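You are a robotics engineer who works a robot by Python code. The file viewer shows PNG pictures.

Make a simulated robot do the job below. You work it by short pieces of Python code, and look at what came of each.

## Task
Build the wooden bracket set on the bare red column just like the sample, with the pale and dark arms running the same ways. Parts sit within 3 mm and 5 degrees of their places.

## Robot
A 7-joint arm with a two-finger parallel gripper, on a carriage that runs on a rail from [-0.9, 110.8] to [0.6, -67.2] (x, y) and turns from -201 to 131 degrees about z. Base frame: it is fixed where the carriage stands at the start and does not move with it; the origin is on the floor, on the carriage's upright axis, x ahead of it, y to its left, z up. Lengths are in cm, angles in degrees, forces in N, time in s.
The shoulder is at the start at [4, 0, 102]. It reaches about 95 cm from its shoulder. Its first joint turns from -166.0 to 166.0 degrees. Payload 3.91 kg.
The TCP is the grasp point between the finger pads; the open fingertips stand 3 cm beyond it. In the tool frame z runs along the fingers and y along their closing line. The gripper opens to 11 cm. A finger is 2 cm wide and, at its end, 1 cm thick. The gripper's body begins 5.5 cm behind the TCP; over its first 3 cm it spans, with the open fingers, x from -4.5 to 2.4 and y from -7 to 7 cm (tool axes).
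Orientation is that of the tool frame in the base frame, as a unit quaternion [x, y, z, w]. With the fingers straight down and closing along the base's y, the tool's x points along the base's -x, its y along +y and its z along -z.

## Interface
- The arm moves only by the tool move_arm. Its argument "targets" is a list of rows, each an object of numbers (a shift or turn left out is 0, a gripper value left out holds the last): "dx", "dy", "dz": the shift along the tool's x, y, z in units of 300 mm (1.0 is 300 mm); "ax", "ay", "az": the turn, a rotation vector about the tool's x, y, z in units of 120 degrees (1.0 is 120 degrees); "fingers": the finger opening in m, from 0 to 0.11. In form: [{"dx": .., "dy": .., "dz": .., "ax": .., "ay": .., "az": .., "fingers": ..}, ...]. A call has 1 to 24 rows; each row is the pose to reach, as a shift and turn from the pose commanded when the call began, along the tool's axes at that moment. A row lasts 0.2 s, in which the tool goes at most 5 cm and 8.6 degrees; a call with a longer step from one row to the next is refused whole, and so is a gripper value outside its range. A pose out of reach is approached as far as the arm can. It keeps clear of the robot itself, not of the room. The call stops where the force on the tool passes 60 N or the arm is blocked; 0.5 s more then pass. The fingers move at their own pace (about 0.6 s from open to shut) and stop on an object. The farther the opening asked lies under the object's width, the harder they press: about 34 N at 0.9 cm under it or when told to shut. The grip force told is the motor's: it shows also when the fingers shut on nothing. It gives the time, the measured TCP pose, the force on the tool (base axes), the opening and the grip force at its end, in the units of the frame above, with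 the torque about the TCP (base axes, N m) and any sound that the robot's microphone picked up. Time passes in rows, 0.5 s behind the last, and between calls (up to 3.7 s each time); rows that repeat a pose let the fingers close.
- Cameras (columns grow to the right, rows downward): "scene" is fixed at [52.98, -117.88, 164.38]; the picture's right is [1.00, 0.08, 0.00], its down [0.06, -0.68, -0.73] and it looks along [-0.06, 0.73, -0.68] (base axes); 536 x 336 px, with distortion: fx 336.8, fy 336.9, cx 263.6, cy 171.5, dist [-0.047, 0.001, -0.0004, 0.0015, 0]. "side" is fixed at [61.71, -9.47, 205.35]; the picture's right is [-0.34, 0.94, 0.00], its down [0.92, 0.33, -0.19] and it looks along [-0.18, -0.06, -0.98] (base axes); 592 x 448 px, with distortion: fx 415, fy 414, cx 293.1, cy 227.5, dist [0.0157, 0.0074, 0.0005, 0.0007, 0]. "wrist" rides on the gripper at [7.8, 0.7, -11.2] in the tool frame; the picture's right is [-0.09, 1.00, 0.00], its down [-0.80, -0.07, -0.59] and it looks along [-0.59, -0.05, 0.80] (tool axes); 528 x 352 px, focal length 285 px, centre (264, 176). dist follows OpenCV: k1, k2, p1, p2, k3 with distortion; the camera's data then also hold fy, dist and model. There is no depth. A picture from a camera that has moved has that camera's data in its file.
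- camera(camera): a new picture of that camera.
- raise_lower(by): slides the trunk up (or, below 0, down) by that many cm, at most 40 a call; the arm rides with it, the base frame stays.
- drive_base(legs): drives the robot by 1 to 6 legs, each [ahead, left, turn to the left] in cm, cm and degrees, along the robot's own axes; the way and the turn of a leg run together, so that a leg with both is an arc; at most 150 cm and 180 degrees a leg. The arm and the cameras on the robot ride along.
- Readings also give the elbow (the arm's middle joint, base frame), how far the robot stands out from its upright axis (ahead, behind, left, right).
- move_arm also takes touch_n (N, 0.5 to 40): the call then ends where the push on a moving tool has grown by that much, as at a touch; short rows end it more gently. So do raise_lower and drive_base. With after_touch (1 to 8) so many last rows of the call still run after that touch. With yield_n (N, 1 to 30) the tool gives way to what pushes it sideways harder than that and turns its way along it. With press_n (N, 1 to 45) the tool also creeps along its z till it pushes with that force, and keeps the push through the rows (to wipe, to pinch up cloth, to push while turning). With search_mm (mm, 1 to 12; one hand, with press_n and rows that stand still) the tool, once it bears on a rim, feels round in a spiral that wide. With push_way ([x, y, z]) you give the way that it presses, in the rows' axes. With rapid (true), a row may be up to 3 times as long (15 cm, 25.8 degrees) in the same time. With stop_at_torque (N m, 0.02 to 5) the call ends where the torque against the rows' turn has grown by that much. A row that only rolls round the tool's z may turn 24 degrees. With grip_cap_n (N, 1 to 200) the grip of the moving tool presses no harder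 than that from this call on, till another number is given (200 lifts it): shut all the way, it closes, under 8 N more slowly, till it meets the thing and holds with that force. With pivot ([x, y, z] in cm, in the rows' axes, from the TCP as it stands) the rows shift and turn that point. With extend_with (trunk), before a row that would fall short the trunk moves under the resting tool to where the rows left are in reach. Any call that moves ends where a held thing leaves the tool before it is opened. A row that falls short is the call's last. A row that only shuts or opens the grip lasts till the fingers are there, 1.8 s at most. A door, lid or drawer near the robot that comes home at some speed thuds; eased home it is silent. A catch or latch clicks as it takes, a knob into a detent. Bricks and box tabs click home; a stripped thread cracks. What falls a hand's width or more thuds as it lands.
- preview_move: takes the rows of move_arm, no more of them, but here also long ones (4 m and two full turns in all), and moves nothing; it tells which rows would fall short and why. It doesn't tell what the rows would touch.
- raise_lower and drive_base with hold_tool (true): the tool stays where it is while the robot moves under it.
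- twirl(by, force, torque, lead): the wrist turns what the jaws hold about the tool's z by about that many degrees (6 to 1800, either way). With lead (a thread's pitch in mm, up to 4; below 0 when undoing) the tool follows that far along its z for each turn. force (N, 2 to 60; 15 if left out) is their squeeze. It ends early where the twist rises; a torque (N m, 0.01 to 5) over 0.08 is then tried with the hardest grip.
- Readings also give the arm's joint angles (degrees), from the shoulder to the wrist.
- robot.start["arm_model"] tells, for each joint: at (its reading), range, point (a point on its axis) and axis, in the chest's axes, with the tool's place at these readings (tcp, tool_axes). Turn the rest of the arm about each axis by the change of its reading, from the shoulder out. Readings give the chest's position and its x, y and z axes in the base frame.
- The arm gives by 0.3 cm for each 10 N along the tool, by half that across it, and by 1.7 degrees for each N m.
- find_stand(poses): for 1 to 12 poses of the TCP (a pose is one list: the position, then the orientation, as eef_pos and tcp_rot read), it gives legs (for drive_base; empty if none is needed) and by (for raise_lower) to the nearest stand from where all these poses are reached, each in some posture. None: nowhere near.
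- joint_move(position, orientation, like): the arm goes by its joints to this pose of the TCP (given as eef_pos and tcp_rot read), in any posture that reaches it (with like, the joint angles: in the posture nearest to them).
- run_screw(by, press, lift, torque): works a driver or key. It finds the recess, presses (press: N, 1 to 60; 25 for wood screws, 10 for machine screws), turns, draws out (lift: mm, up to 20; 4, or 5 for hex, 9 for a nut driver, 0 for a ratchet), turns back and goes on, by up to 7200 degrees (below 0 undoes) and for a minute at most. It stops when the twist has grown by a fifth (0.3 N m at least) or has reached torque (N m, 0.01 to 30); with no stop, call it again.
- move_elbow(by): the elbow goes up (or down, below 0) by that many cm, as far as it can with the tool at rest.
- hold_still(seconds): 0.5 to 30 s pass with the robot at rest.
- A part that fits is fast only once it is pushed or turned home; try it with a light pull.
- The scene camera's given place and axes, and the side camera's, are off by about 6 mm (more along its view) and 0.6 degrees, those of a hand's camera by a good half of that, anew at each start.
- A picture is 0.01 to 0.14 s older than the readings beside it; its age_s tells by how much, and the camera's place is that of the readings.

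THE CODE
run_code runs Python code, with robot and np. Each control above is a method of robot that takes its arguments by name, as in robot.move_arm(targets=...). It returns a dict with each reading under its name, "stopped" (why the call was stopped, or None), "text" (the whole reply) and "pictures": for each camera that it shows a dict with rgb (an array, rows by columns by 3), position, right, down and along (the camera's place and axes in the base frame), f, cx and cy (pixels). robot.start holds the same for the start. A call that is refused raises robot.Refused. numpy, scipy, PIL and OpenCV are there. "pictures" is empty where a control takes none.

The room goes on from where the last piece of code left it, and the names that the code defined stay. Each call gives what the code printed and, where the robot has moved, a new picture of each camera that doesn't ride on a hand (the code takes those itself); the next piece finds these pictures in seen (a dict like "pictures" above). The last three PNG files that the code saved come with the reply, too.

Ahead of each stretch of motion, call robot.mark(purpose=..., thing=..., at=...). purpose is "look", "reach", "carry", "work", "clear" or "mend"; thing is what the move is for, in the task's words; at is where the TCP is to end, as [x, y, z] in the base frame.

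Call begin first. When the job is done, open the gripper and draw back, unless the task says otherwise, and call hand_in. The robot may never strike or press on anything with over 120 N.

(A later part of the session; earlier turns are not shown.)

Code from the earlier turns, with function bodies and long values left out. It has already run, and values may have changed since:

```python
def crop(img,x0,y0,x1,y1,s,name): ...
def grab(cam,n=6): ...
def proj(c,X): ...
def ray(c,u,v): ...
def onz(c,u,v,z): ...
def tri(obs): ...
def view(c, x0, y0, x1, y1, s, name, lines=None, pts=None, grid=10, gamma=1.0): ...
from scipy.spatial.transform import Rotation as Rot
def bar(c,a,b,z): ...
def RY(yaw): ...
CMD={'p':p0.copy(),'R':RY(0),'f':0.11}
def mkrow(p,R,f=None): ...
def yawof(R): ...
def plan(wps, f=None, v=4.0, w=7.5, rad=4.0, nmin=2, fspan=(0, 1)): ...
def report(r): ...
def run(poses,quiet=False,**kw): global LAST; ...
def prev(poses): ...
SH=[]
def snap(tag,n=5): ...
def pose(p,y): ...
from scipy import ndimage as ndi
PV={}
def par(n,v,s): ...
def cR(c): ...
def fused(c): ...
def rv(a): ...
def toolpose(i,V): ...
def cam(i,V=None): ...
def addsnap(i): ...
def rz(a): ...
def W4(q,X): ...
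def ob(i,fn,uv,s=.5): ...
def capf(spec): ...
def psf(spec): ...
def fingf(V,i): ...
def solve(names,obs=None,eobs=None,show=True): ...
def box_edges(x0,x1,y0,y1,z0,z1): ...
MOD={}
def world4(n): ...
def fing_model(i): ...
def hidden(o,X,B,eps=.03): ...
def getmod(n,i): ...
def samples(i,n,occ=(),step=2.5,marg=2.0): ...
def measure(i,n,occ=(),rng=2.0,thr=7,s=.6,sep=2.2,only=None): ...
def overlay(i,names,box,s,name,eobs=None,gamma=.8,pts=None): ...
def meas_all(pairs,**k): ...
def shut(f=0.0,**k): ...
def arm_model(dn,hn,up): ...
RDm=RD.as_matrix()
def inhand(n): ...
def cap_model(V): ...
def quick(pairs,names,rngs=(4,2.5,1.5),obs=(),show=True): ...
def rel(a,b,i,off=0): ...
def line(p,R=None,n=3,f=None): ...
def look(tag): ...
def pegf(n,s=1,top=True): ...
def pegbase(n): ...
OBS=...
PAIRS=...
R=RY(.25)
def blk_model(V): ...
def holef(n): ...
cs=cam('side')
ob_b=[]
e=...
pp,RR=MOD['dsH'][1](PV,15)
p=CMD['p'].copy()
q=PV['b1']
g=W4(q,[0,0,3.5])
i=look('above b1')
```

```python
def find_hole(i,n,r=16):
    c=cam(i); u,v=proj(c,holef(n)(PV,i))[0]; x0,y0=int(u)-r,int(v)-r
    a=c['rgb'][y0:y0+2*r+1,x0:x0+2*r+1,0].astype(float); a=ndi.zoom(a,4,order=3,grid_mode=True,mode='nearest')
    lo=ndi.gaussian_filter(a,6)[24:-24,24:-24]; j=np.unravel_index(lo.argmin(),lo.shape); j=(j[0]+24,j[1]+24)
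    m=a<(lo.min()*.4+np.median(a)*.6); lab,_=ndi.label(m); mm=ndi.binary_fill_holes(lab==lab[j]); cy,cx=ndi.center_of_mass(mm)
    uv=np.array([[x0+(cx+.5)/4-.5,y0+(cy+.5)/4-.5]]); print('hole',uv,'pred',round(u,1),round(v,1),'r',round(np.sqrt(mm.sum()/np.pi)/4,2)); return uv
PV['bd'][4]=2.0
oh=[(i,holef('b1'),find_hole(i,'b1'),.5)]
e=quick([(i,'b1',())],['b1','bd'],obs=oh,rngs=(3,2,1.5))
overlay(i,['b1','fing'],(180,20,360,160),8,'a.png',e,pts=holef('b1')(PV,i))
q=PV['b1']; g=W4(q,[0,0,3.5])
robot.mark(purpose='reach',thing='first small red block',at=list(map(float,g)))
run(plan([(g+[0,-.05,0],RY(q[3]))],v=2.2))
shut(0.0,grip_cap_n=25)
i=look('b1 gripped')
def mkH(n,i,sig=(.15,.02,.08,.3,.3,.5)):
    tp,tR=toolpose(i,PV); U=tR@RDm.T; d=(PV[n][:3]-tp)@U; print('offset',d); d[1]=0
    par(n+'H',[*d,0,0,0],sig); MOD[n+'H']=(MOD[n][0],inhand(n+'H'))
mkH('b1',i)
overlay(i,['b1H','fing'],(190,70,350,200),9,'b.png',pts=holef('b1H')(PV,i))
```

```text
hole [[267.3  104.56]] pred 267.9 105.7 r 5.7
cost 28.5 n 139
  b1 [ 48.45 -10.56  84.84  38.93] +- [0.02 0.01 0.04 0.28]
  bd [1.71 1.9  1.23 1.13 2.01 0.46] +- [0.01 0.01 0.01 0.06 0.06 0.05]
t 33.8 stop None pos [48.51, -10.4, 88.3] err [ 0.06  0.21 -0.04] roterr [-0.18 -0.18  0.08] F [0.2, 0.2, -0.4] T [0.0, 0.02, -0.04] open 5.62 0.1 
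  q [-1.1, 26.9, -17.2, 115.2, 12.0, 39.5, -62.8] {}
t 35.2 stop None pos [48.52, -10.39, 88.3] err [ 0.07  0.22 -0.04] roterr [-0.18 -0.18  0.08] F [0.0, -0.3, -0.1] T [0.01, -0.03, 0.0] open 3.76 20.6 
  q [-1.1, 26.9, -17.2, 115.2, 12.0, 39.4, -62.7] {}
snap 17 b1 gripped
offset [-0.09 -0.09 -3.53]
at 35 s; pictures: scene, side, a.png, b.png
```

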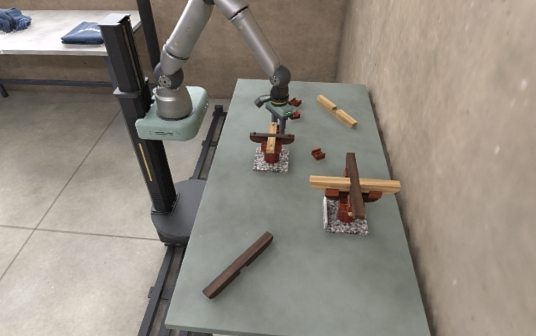

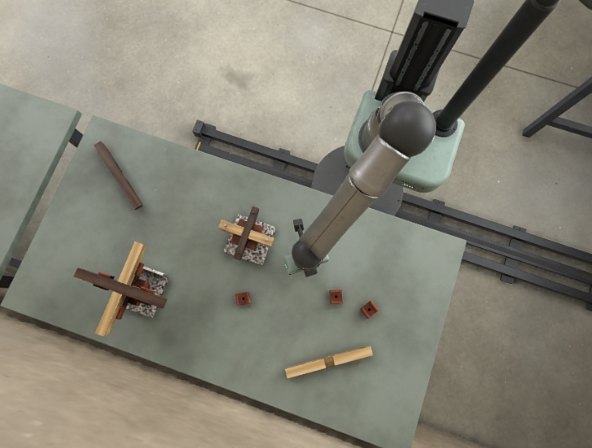

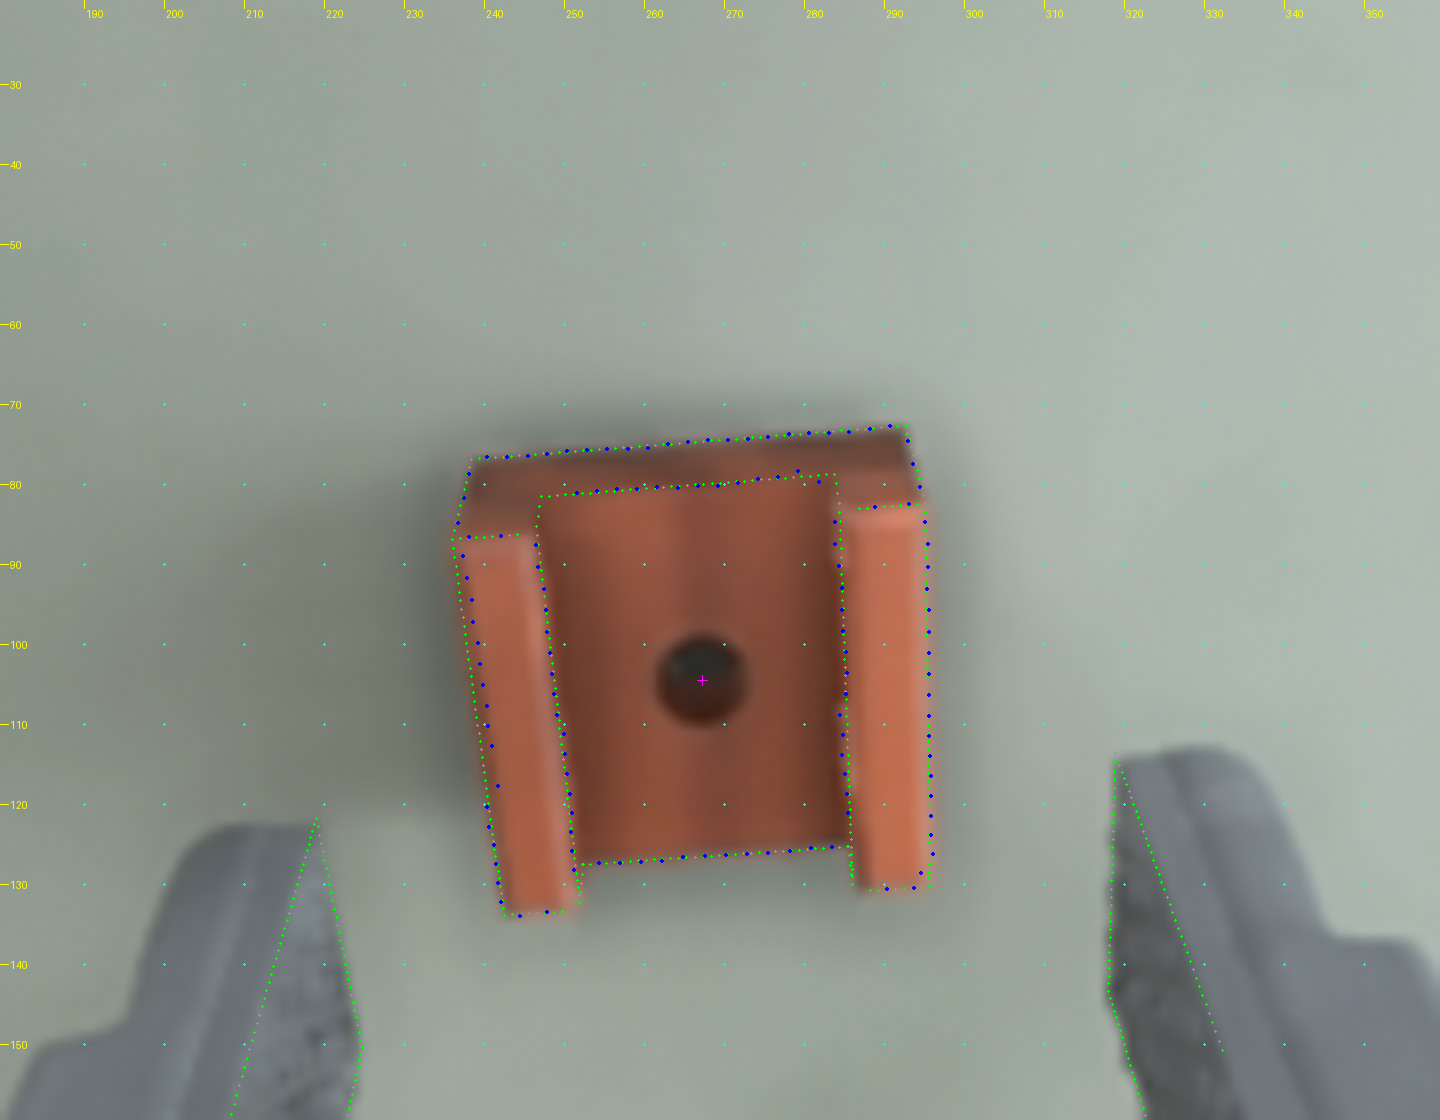

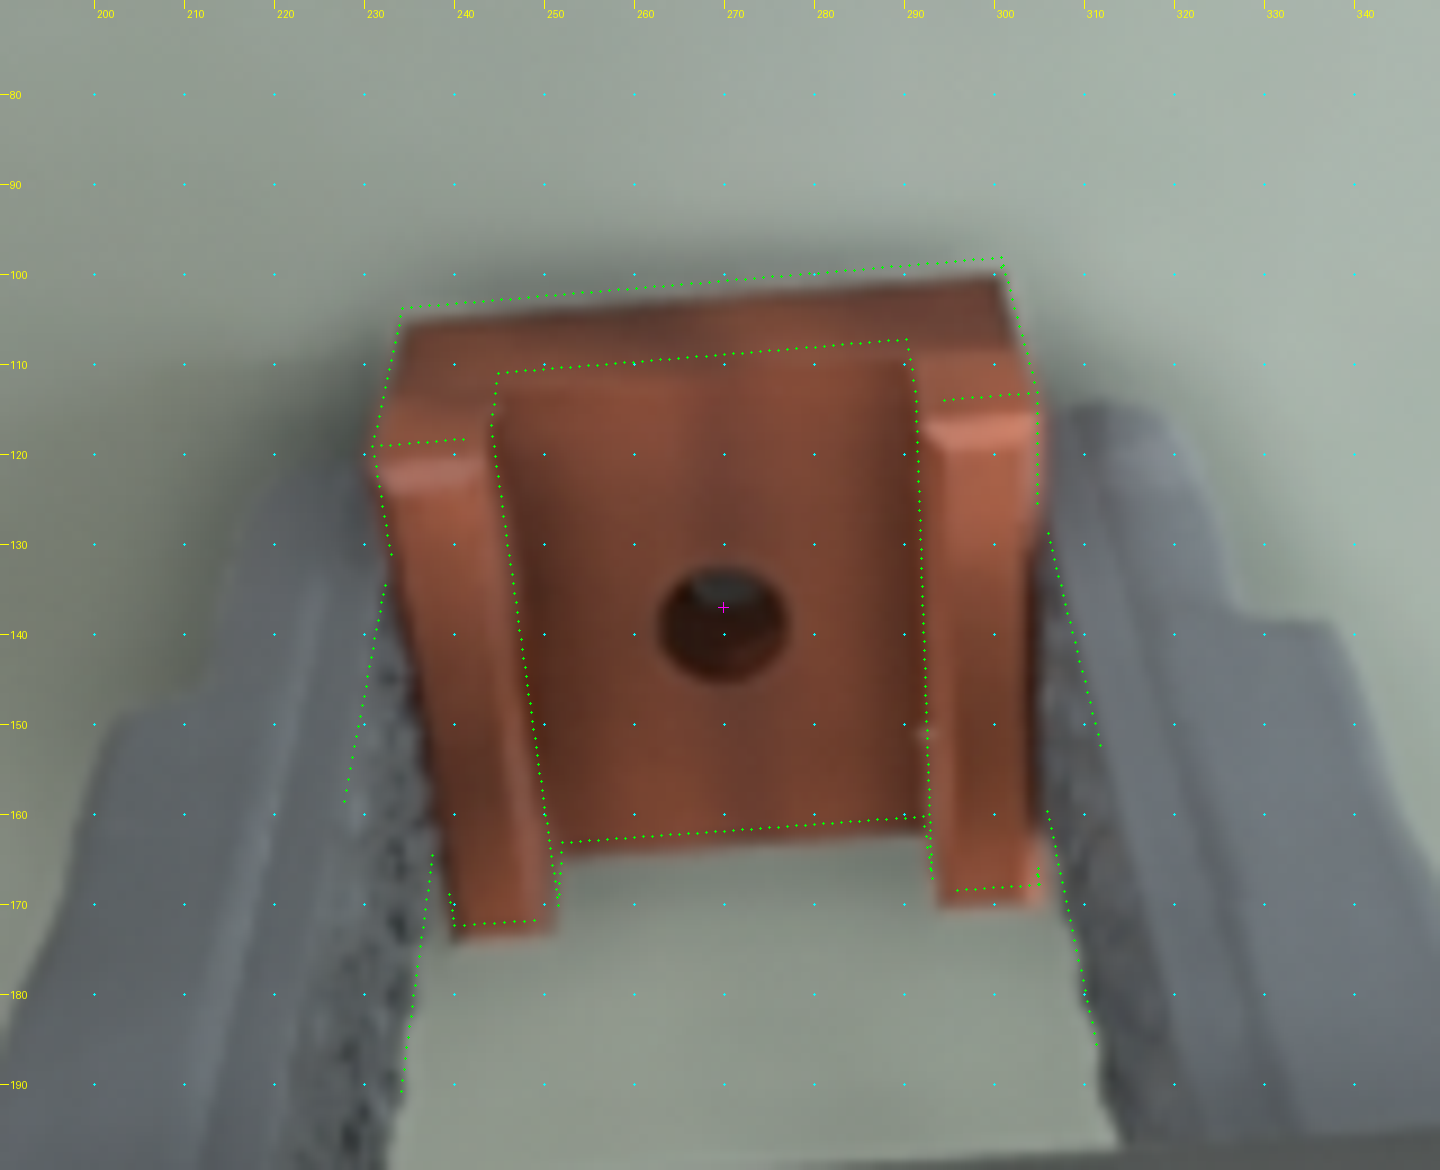

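```python
oh=[(17,holef('b1H'),find_hole(17,'b1H'),.4),(16,holef('b1'),find_hole(16,'b1'),.4)]
e=quick([(17,'b1H',()),(16,'b1',())],['b1','b1H','bd'],obs=oh,rngs=(3,2,1.5))
def pegpos(n,s): return W4(PV[n],[s*PV['peg'][0],0,0])
def carry_block(n,arm,s,yaw,thing,bias=(0,0,0),via=None,top=104):
    P=pegpos(arm,s); t=P-rz(yaw)@PV[n+'H'][:3]
    robot.mark(purpose='carry',thing=thing,at=list(map(float,t)))
    t=t+np.array(bias); p=CMD['p'].copy(); y0=yawof(CMD['R']); dy=(yaw-y0+180)%360-180
    wp=[([p[0],p[1],top-2],RY(y0+.25*dy))]+(via or [])+[([t[0],t[1],top+1],RY(yaw)),(t+[0,0,2.2],RY(yaw))]
    rows=plan(wp,v=4,rad=5)+[(t+[0,0,z],RY(yaw),None) for z in (1.75,1.4,1.15)]
    print(len(rows)); run(rows); return look(n+' hover')
i=carry_block('b1','dsP',1,.3,'first small red block',bias=(-.05,-.13,0))
overlay(i,['b1H','cap','psP','dsP','fing'],(100,0,440,215),4.5,'a.png',pts=np.r_[holef('b1H')(PV,i),pegf('dsP')(PV,i)])
```

```text
hole [[269.78 138.96]] pred 269.8 137.0 r 6.92
hole [[267.3  104.56]] pred 267.3 104.5 r 5.71
cost 45.9 n 263
  b1 [ 48.44 -10.56  84.83  38.9 ] +- [0.02 0.01 0.04 0.28]
  b1H [-0.03 -0.01 -3.44  0.05  0.03 -0.35] +- [0.03 0.01 0.05 0.25 0.27 0.23]
  bd [1.71 1.9  1.24 1.17 2.04 0.46] +- [0.01 0.01 0.01 0.03 0.03 0.05]
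14
t 38.4 stop None pos [53.27, -27.77, 101.06] err [0.17 0.1  0.12] roterr [0.23 0.12 0.16] F [0.2, 0.2, -0.5] T [0.01, -0.02, 0.03] open 3.76 20.1 
  q [9.8, 32.5, -29.1, 84.7, 16.5, 67.1, -41.9] {}
snap 18 b1 hover
at 38 s; pictures: scene, side, a.png
```

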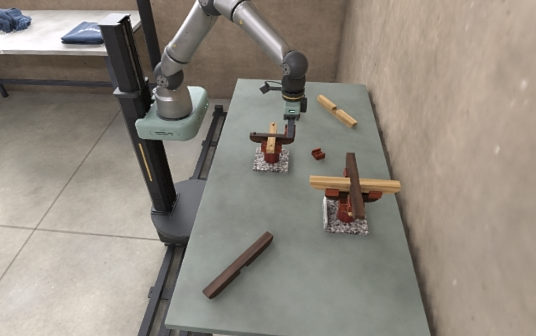

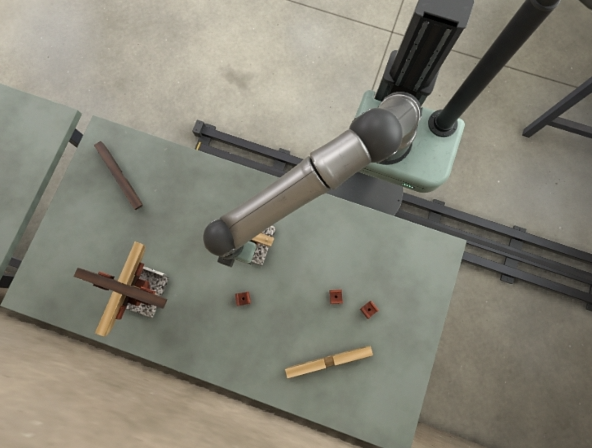

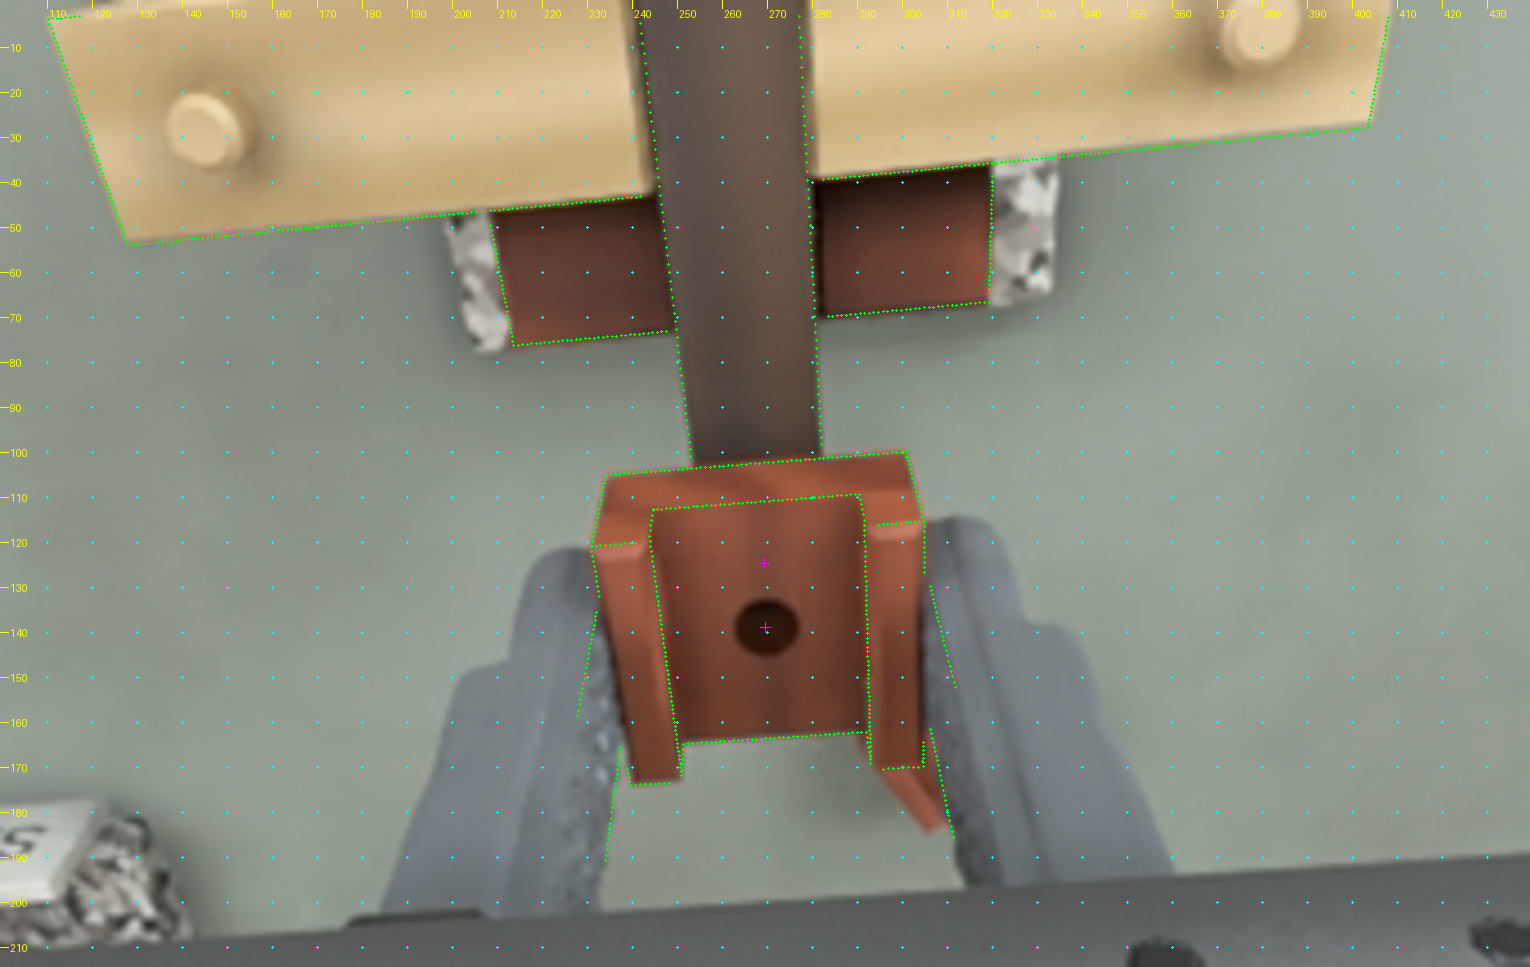

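```python
def peg_model(V):
    p,h=V['peg']; r=V['pegr'][0]; E=[]; a=np.radians(np.arange(0,361,30)); rr=r*1.023
    for s in(-1,1):
        for z in(0,h-.08):
            C=np.stack([s*p+rr*np.cos(a),rr*np.sin(a),0*a+z],1); E+=list(np.stack([C[:-1],C[1:]],1))
    B=[(s*p-.8*r,s*p+.8*r,-.8*r,.8*r,0,h-.1) for s in(-1,1)]
    return np.array(E),B
def meas_peg(i,n,rng=1.5):
    global samples
    MOD[n+'peg']=(peg_model,MOD[n][1]); s0=samples
    samples=lambda i,n,occ=(): s0(i,n,occ,step=2.5,marg=.5)
    try: return measure(i,n+'peg',rng=rng,thr=5,sep=1.5)
    finally: samples=s0
PAIRS+=[(15,'cap',('dsH','psP')),(15,'psP',('dsH','cap')),(15,'dsH',()),(15,'dsP',()),(18,'cap',('dsP','psP','b1H')),(18,'psP',('dsP','cap','b1H')),(18,'dsP',('b1H',)),(18,'b1H',())]
OBS+=[(15,pegbase('dsP'),np.array([[273.9,184.6]]),.4),(18,holef('b1H'),find_hole(18,'b1H'),.4)]
for it in range(2):
    EOBS=meas_all([p for p in PAIRS if not isinstance(p[0],str)],rng=2 if it==0 else 1.5)+[x for x in (meas_peg(*a) for a in[(12,'psP'),(15,'psP'),(18,'psP'),(3,'ps'),(9,'ds')]) if x is not None]
    solve(['mount']+['s%d'%k for k in (0,1,2,3,4,5,8,9,10,11,12,15,18)]+['cap','capd','ps','psd','psh','fing','psH','psP','ds','dsd','dsH','peg','pegr','dsP','b1H'],obs=[o for o in OBS if not isinstance(o[0],str)],show=it==1 and ['mount','cap','psP','dsP','peg','pegr','b1H','s18','s15','psd'])
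overlay(15,['psP'],(110,60,430,140),5,'a.png',EOBS)
def relpeg(n,arm,s,i):
    p,R=MOD[n+'H'][1](PV,i); d=p-pegpos(arm,s); r=np.degrees(Rot.from_matrix(R).as_rotvec()); yw=(np.degrees(np.arctan2(R[1,0],R[0,0]))-PV[arm][3]+90)%180-90
    print(n,'- peg',d,'yaw',round(yw,2),'tilt',np.degrees(R[:2,2])); return d,yw
d,yw=relpeg('b1','dsP',1,18)
```

```text
hole [[269.94 139.13]] pred 269.7 138.9 r 6.9
cost 780.5 n 4453
  mount [ 0.25 -0.3  -0.83  0.3  -0.24  0.15] +- [0.02 0.02 0.04 0.06 0.07 0.07]
  s15 [0.01 0.02 0.06 0.06 0.11 0.  ] +- [0.02 0.02 0.02 0.08 0.08 0.06]
  s18 [ 0.03 -0.01 -0.07 -0.03  0.08 -0.03] +- [0.02 0.02 0.03 0.09 0.09 0.06]
  cap [ 47.26 -27.79  94.57   0.37] +- [0.02 0.02 0.03 0.09]
  psd [7.53 1.21 0.96 5.82 0.7 ] +- [0.01 0.   0.   0.07 0.16]
  psP [ 47.25 -27.82  96.35  90.35] +- [0.02 0.02 0.02 0.08]
  peg [5.83 0.8 ] +- [0.01 0.03]
  pegr [0.39] +- [0.01]
  dsP [ 47.23 -27.8   96.36   0.41] +- [0.04 0.02 0.02 0.1 ]
  b1H [-0.02 -0.01 -3.45  0.1   0.03 -0.27] +- [0.02 0.01 0.04 0.26 0.24 0.23]
b1 - peg [ 0.13 -0.01  1.22] yaw -0.31 tilt [ 0.17 -0.24]
at 38 s; pictures: a.png
```

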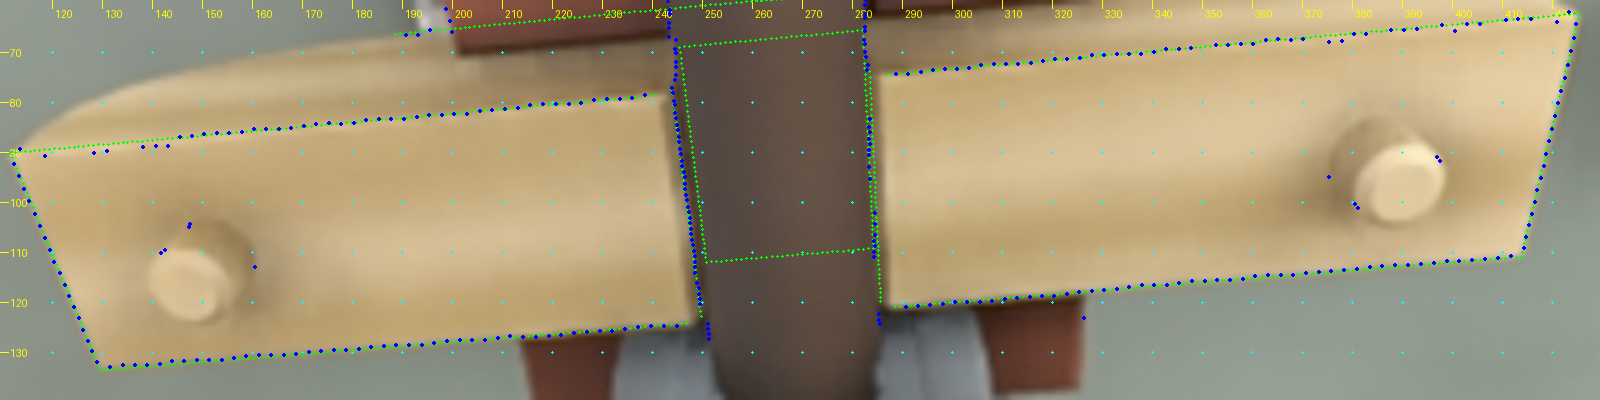

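```python
REF=['cap','psP','dsP']
def locate(i,held,show=False):
    prs=[(i,n,tuple(m for m in REF if m!=n)+((held,) if held else ())) for n in REF]
    e=quick(prs,['s%d'%i],show=show,rngs=(3.5,2.2,1.5)); return e
p=CMD['p']+[-.11,0,0]; R=RY(.55)
r=run([(p+[0,0,-z],R,None) for z in (.1,.3,.5,.7,.9,1.1,1.25,1.38)],touch_n=3.5)
i=look('b1 down'); e=locate(i,'b1H',True); relpeg('b1','dsP',1,i); find_hole(i,'b1H')
overlay(i,['b1H','cap','psP','dsP','fing'],(170,0,370,200),7,'a.png',e,gamma=.6)
```

```text
t 40.2 stop None pos [53.17, -27.91, 99.86] err [ 0.18 -0.04  0.3 ] roterr [ 0.23  0.   -0.09] F [0.2, 0.2, 2.0] T [-0.07, 0.07, 0.02] open 3.76 20.9 
  q [10.0, 33.1, -28.7, 85.8, 16.8, 65.4, -42.3] {}
snap 19 b1 down
cost 99.7 n 290
  s19 [ 0.01  0.09 -0.07 -0.08  0.14 -0.05] +- [0.01 0.01 0.01 0.08 0.09 0.04]
b1 - peg [ 0.02 -0.05 -0.01] yaw -0.26 tilt [ 0.17 -0.1 ]
hole [[269.93 139.15]] pred 269.7 138.9 r 6.91
at 40 s; pictures: scene, side, a.png
```

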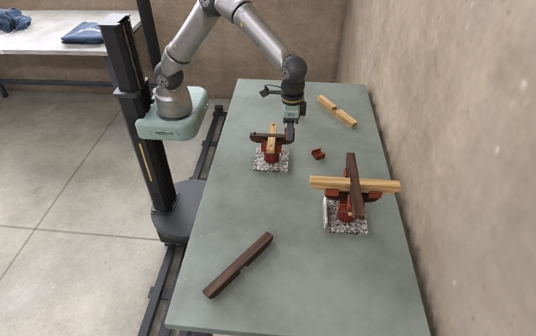

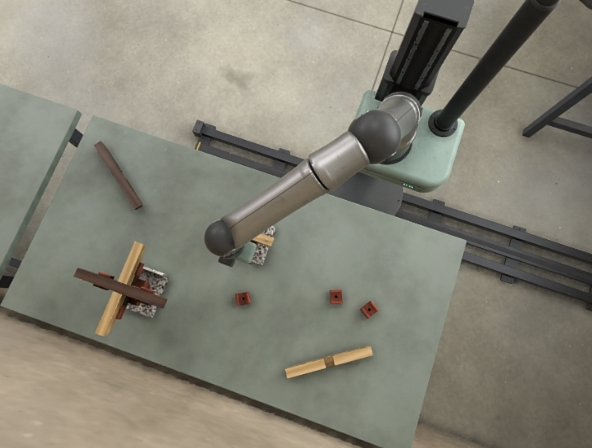

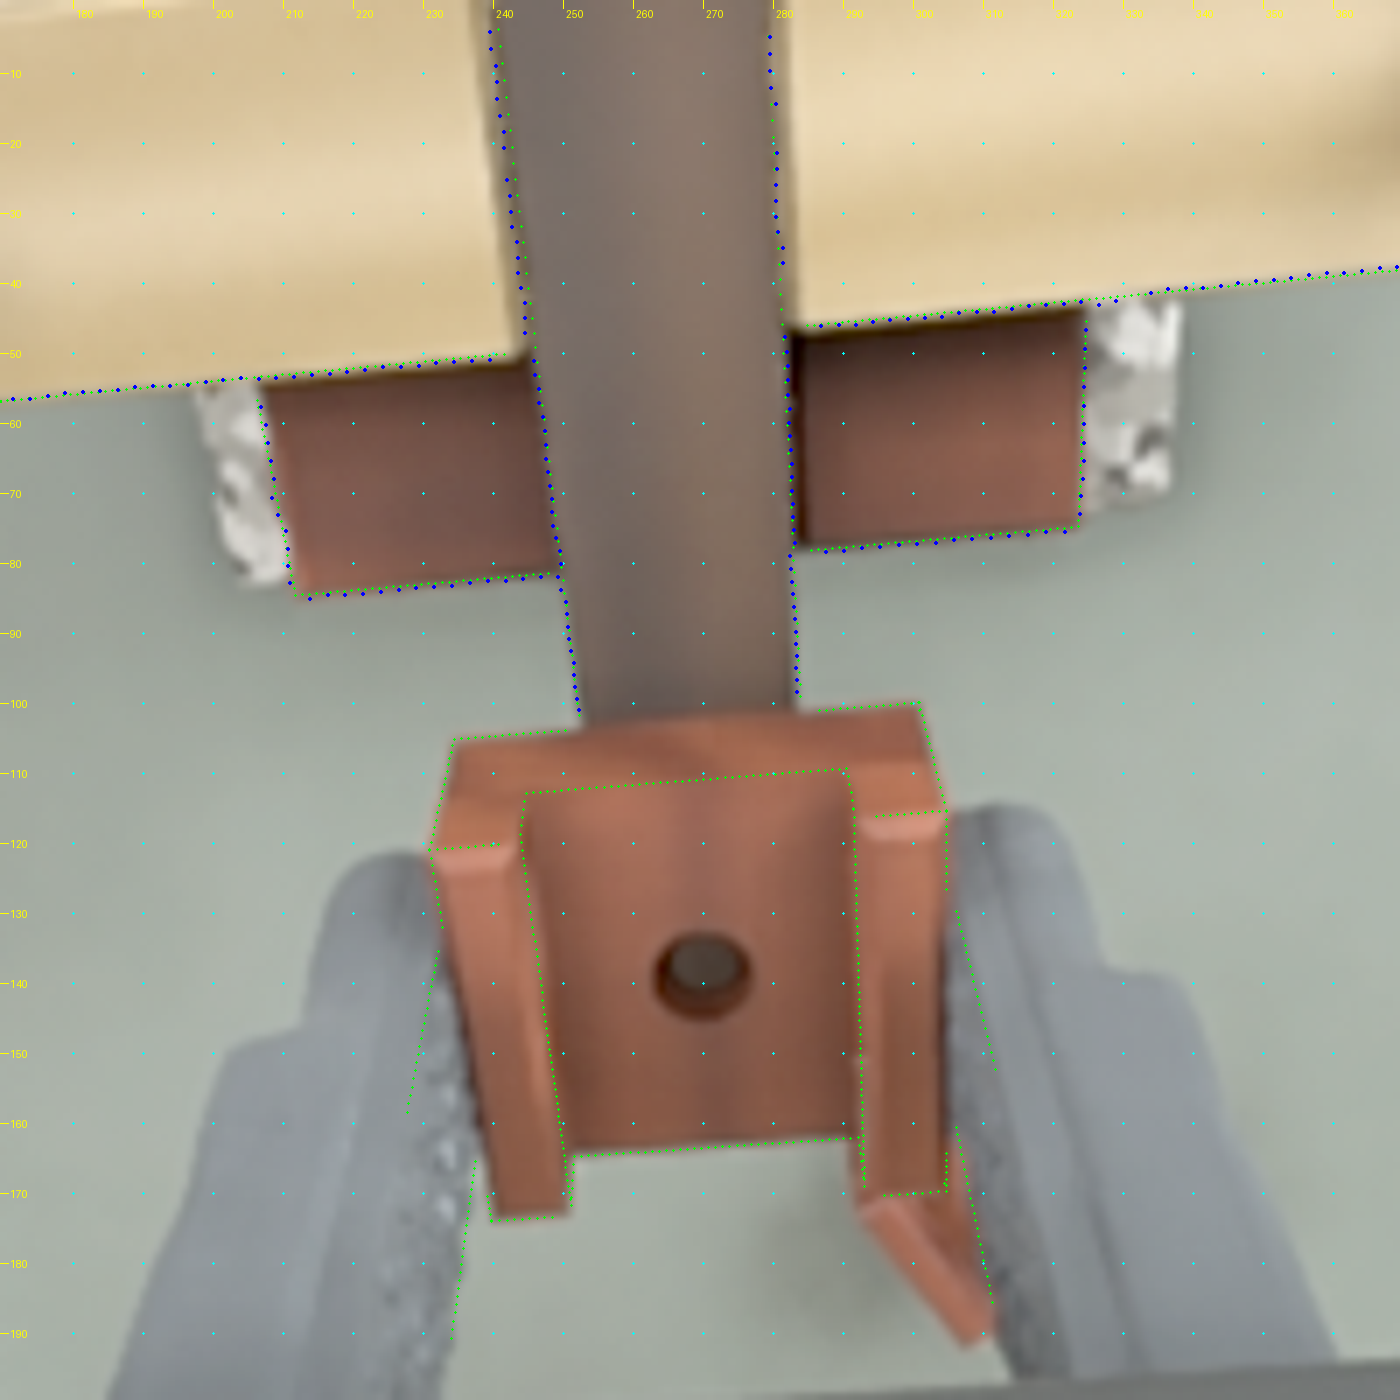

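```python
def placed(n,i):
    p,R=MOD[n+'H'][1](PV,i); par(n+'P',[*p,np.degrees(np.arctan2(R[1,0],R[0,0]))],[.06,.06,.03,1.5]); MOD[n+'P']=(MOD[n][0],world4(n+'P'))
def release_to(thing_old,n,thing,top=106,fo=.052):
    p=CMD['p'].copy()
    robot.mark(purpose='clear',thing=thing_old,at=[float(p[0]),float(p[1]),top-2.0])
    run([(p,CMD['R'],fo)])
    q=PV[n]; g=W4(q,[0,0,3.5])
    robot.mark(purpose='reach',thing=thing,at=list(map(float,g)))
    rows=plan([([p[0],p[1],top],CMD['R']),([g[0],g[1],top-3],RY(q[3])),([g[0],g[1],92.5],RY(q[3]))],f=0.056,rad=3.5,fspan=(.15,.9)); print(len(rows))
    run(rows)
    i=look('above '+n)
    oh=[(i,holef(n),find_hole(i,n),.5)]; solve([n],obs=oh,eobs=[],show=False)
    e=quick([(i,n,())],[n],obs=oh,rngs=(3,2,1.5))
    overlay(i,[n,'fing'],(180,30,360,170),6,'a.png',e,pts=holef(n)(PV,i)); return i
placed('b1',19)
i=release_to('first small red block','b4','second small red block')
```

```text
t 41.0 stop None pos [53.01, -27.86, 99.63] err [0.02 0.01 0.07] roterr [ 0.11  0.12 -0.09] F [-1.2, -0.3, 0.2] T [-0.02, 0.0, -0.01] open 5.15 0.0 
  q [9.9, 33.2, -28.7, 86.0, 16.8, 65.3, -42.3] {}
16
t 44.6 stop None pos [54.84, 11.12, 92.39] err [ 0.02  0.13 -0.11] roterr [-0.16  0.05 -0.15] F [0.9, 0.0, 0.2] T [0.02, -0.02, -0.03] open 5.44 0.0 
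  q [-20.6, 30.0, -10.9, 100.5, 7.0, 50.3, -49.9] {}
snap 20 above b4
hole [[270.4  107.53]] pred 268.2 109.3 r 5.69
cost 23.4 n 115
  b4 [54.63 11.   84.86 56.88] +- [0.01 0.01 0.03 0.3 ]
at 45 s; pictures: scene, side, a.png
```

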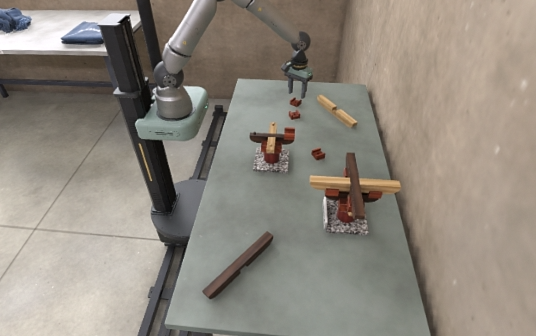

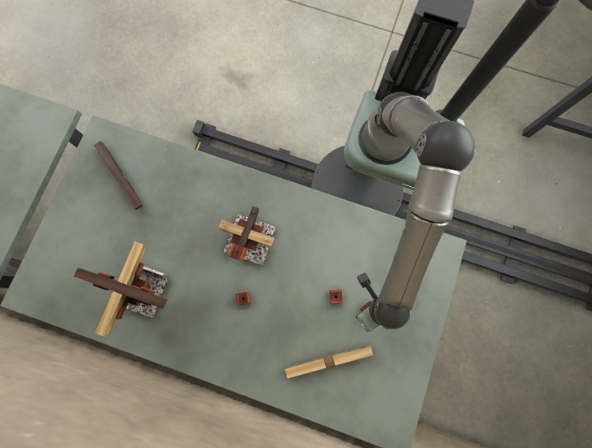

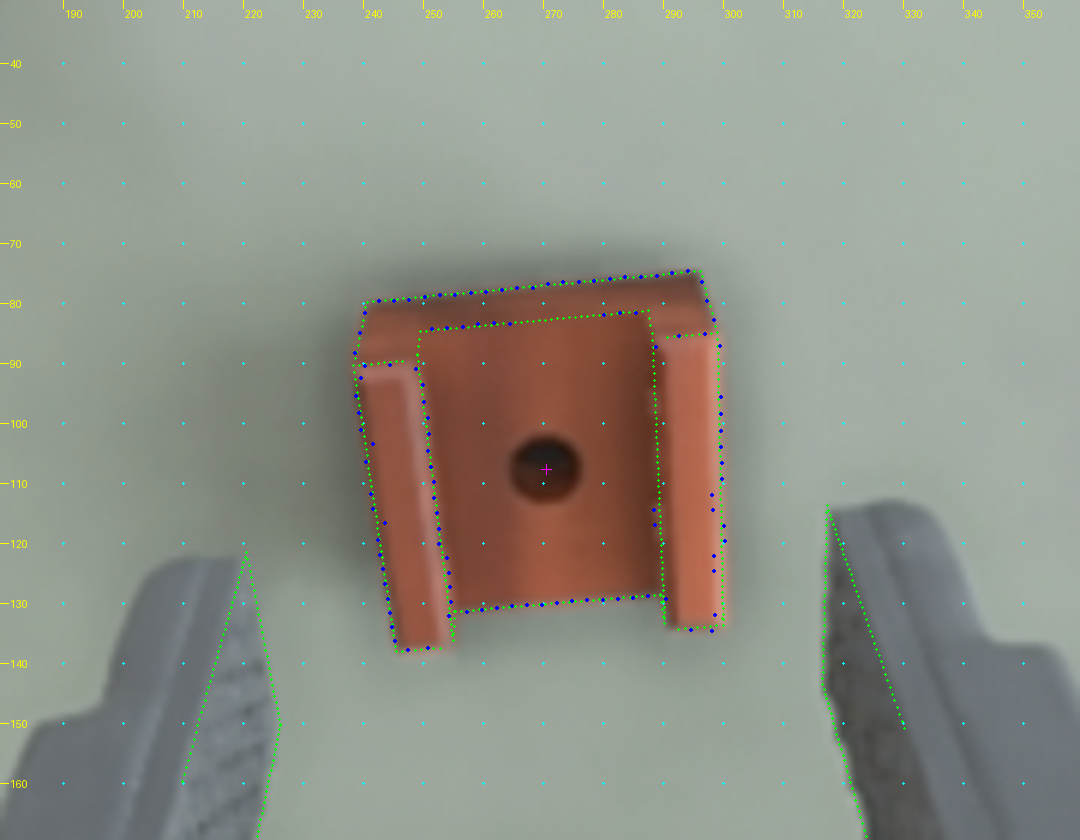

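```python
def grip_block(n,thing,bias=(-.03,-.12,0)):
    q=PV[n]; g=W4(q,[0,0,3.5])
    robot.mark(purpose='reach',thing=thing,at=list(map(float,g)))
    rows=plan([(g+np.array(bias),RY(q[3]))],v=2.2)
    run(rows,quiet=True); r=shut(0.0,grip_cap_n=25)
    assert 3.5<r['opening']<3.95
    i=look(n+' gripped'); mkH(n,i)
    oh=[(i,holef(n+'H'),find_hole(i,n+'H'),.4)]
    quick([(i,n+'H',())],[n+'H'],obs=oh,rngs=(3,2,1.5)); return i
grip_block('b4','second small red block')
i=carry_block('b4','dsP',-1,.5,'second small red block',bias=(-.1,-.1,0))
e=locate(i,'b4H',True); d,yw=relpeg('b4','dsP',-1,i); find_hole(i,'b4H')
overlay(i,['b4H','cap','psP','dsP','fing'],(100,0,440,215),4.5,'a.png',e)
```

```text
t 47.2 stop None pos [54.63, 11.06, 88.49] err [0.03 0.18 0.13] roterr [-0.05  0.1   0.1 ] F [0.5, -0.7, -0.8] T [-0.01, 0.01, -0.03] open 3.75 21.3 
  q [-19.8, 33.2, -9.9, 102.2, 7.5, 45.3, -50.8] {}
snap 21 b4 gripped
offset [-0.07 -0.03 -3.67]
hole [[269.49 136.24]] pred 269.8 136.3 r 6.59
cost 13.5 n 121
  b4H [-0.09 -0.01 -3.59  0.03  0.04 -0.01] +- [0.02 0.01 0.03 0.26 0.24 0.23]
19
t 51.3 stop None pos [41.28, -28.02, 101.09] err [-0.1  -0.09 -0.01] roterr [-0.12  0.23  0.19] F [0.0, -0.2, 0.3] T [0.0, -0.02, -0.01] open 3.75 20.4 
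  q [7.6, 18.8, -35.1, 105.9, 12.1, 59.1, -48.2] {}
snap 22 b4 hover
cost 22.1 n 53
  s22 [-0.03  0.07  0.1   0.03 -0.05  0.01] +- [0.03 0.02 0.04 0.1  0.1  0.1 ]
b4 - peg [-0.22 -0.14  1.29] yaw 0.18 tilt [0.13 0.12]
hole [[269.52 136.73]] pred 269.6 136.6 r 6.78
at 51 s; pictures: scene, side, a.png
```

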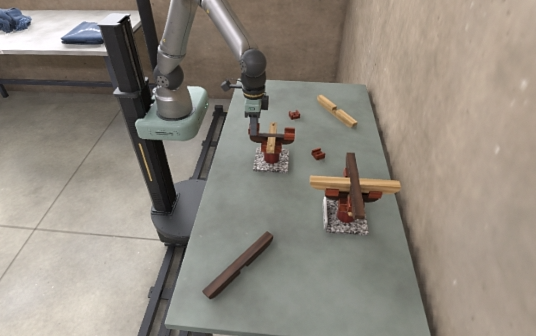

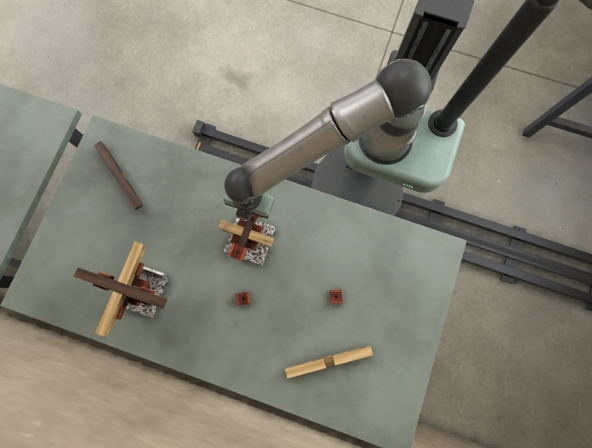

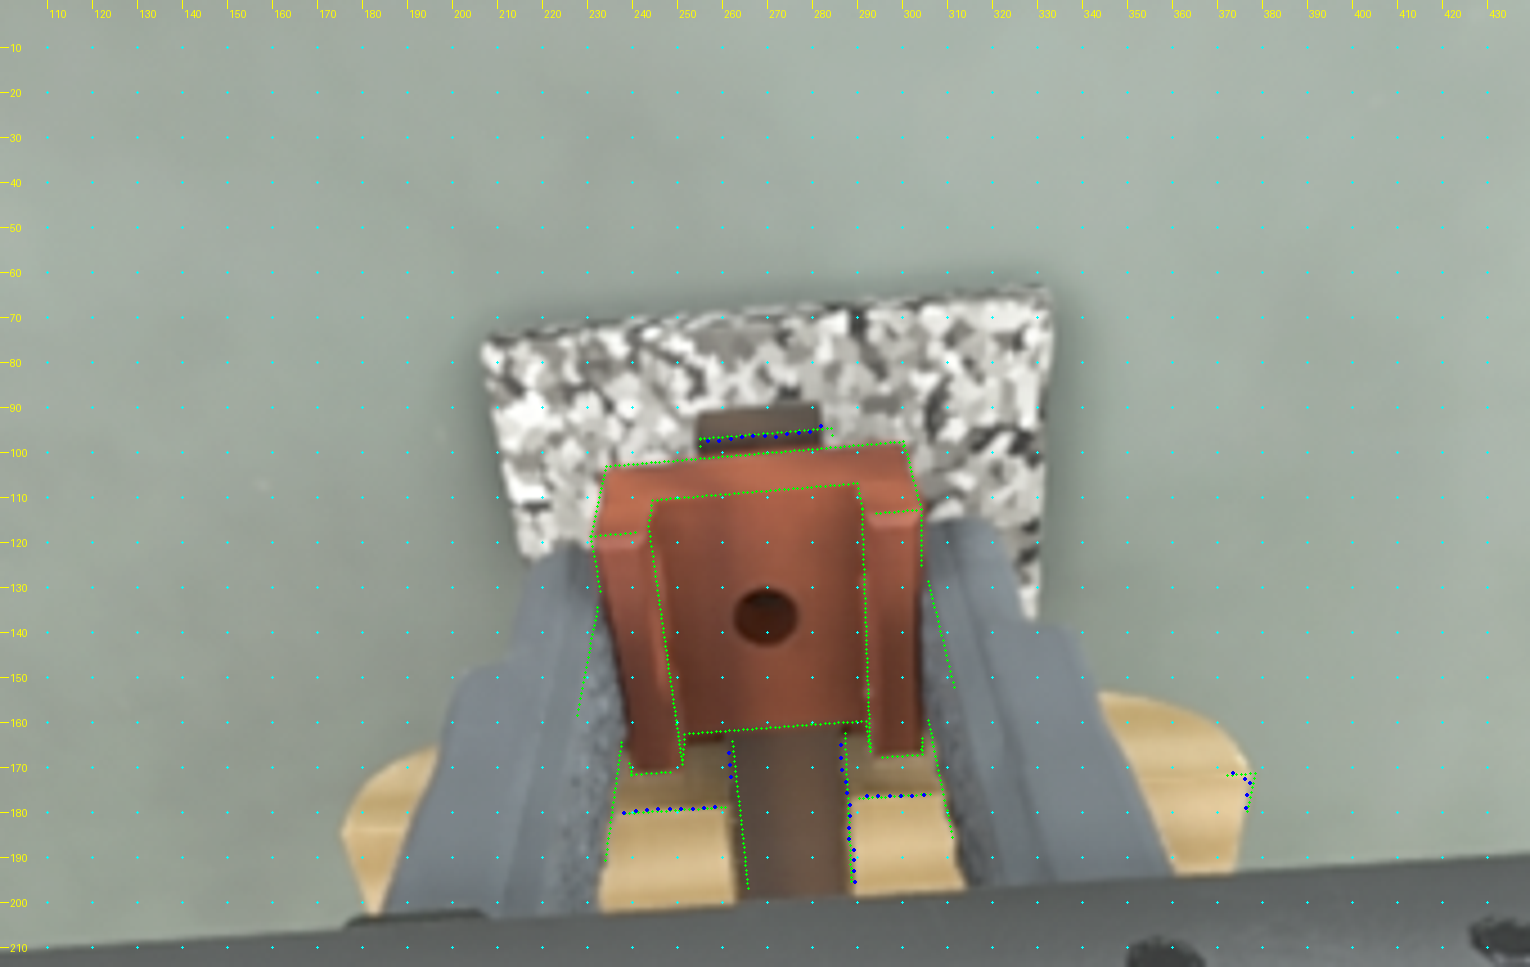

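```python
def fing_model(i):
    def f(V):
        w,z,e=V['fing']; o=SH[i]['open']/2+e; E=[];B=[]
        for s in(-1,1):
            E+=[[(w,s*o,z),(-w,s*o,z)],[(-w,s*o,z),(-w,s*o,z-4)],[(w,s*o,z),(w,s*o,z-4)]]
            B+=[(-w,w,*sorted([s*o,s*(o+.9)]),-6,z),(-w,w,*sorted([s*(o+.3),s*(o+1.45)]),-6,z-2.8)]
        return np.array(E),B
    return f
def ptf(n,X): 
    def f(V,i):
        p,R=MOD[n][1](V,i); return p+np.array(X,float)@R.T
    return f
quick([(22,'b4H',())],['b4H'],obs=[(22,holef('b4H'),find_hole(22,'b4H'),.4)],rngs=(2,1.5))
e=locate(22,'b4H',True); d,yw=relpeg('b4','dsP',-1,22)
overlay(22,['b4H','cap','psP','dsP','fing'],(170,80,390,205),7,'a.png',e,gamma=.6)
```

```text
hole [[269.52 136.73]] pred 269.6 136.6 r 6.78
cost 22.0 n 118
  b4H [-0.08 -0.02 -3.6   0.08  0.09  0.1 ] +- [0.02 0.01 0.04 0.26 0.25 0.24]
cost 33.3 n 71
  s22 [-0.    0.12  0.06  0.06 -0.05  0.03] +- [0.02 0.02 0.03 0.09 0.1  0.09]
b4 - peg [-0.19 -0.09  1.23] yaw 0.31 tilt [0.18 0.04]
at 51 s; pictures: a.png
```

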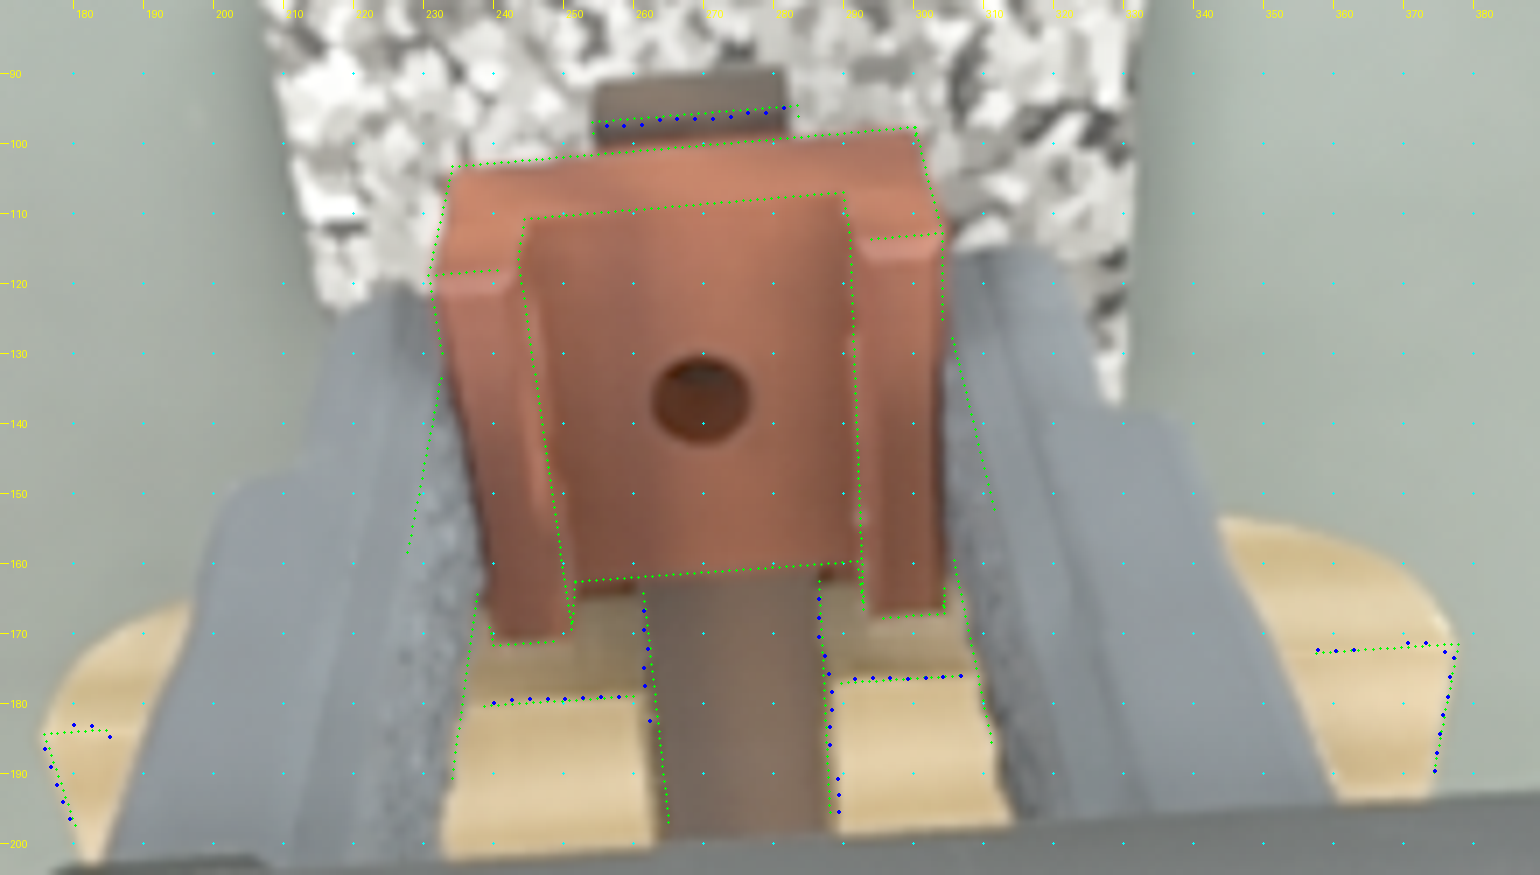

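```python
def lower_block(n,arm,s,corr,yaw,h):
    p=CMD['p']+[corr[0],corr[1],0]; R=RY(yaw); tot=h+.14
    zs=[.1,.28]+list(np.linspace(.48,tot-.13,5))+[tot]
    r=run([(p+[0,0,-z],R,None) for z in zs],touch_n=3.5)
    i=look(n+' down'); e=locate(i,n+'H',True); relpeg(n,arm,s,i); find_hole(i,n+'H')
    overlay(i,[n+'H','cap','psP','dsP','fing'],(170,0,390,205),6,'a.png',e,gamma=.6); return i
i=lower_block('b4','dsP',-1,(.2,.06),.3,1.23)
```

```text
time: 52.9
eef_pos: [41.62, -27.7, 100.66]
tcp_rot: [-0.002, 1.0, -0.002, -0.003]
contact_force: [-1.0, -0.5, 2.3]
ft_torque: [-0.05, 0.06, 0.0]
opening: 3.75
finger_force: 21.2
joint angles: [7.5, 19.4, -34.8, 106.1, 12.4, 58.5, -47.5]
elbow: [19.2, -4.23, 136.67]
joints allow a turn about the tool's z of: [260.0, -130.0]
trunk travel left (down, up): [-46.5, 12.5]
robot x, y, heading: [0.43, -0.23, 0.3]
stands out: [47.5, 20.9, 131.9, 88.3]
chest position: [0.05, -0.02, 101.97]
chest axes: [[1.0, 0.0, 0.0001], [0.0, 1.0, 0.0], [-0.0001, 0.0, 1.0]]
stopped in row 6: the force on the tool changed by as much as was asked; the commanded pose now lies on the row's line, as far along as the tool got
snap 23 b4 down
cost 22.9 n 70
  s23 [-0.02  0.01 -0.04  0.03  0.03  0.04] +- [0.02 0.02 0.03 0.09 0.1  0.09]
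b4 - peg [0.09 0.08 0.67] yaw -0.11 tilt [0.41 0.1 ]
hole [[269.54 136.7 ]] pred 269.5 136.7 r 6.69
at 53 s; pictures: scene, side, a.png
```

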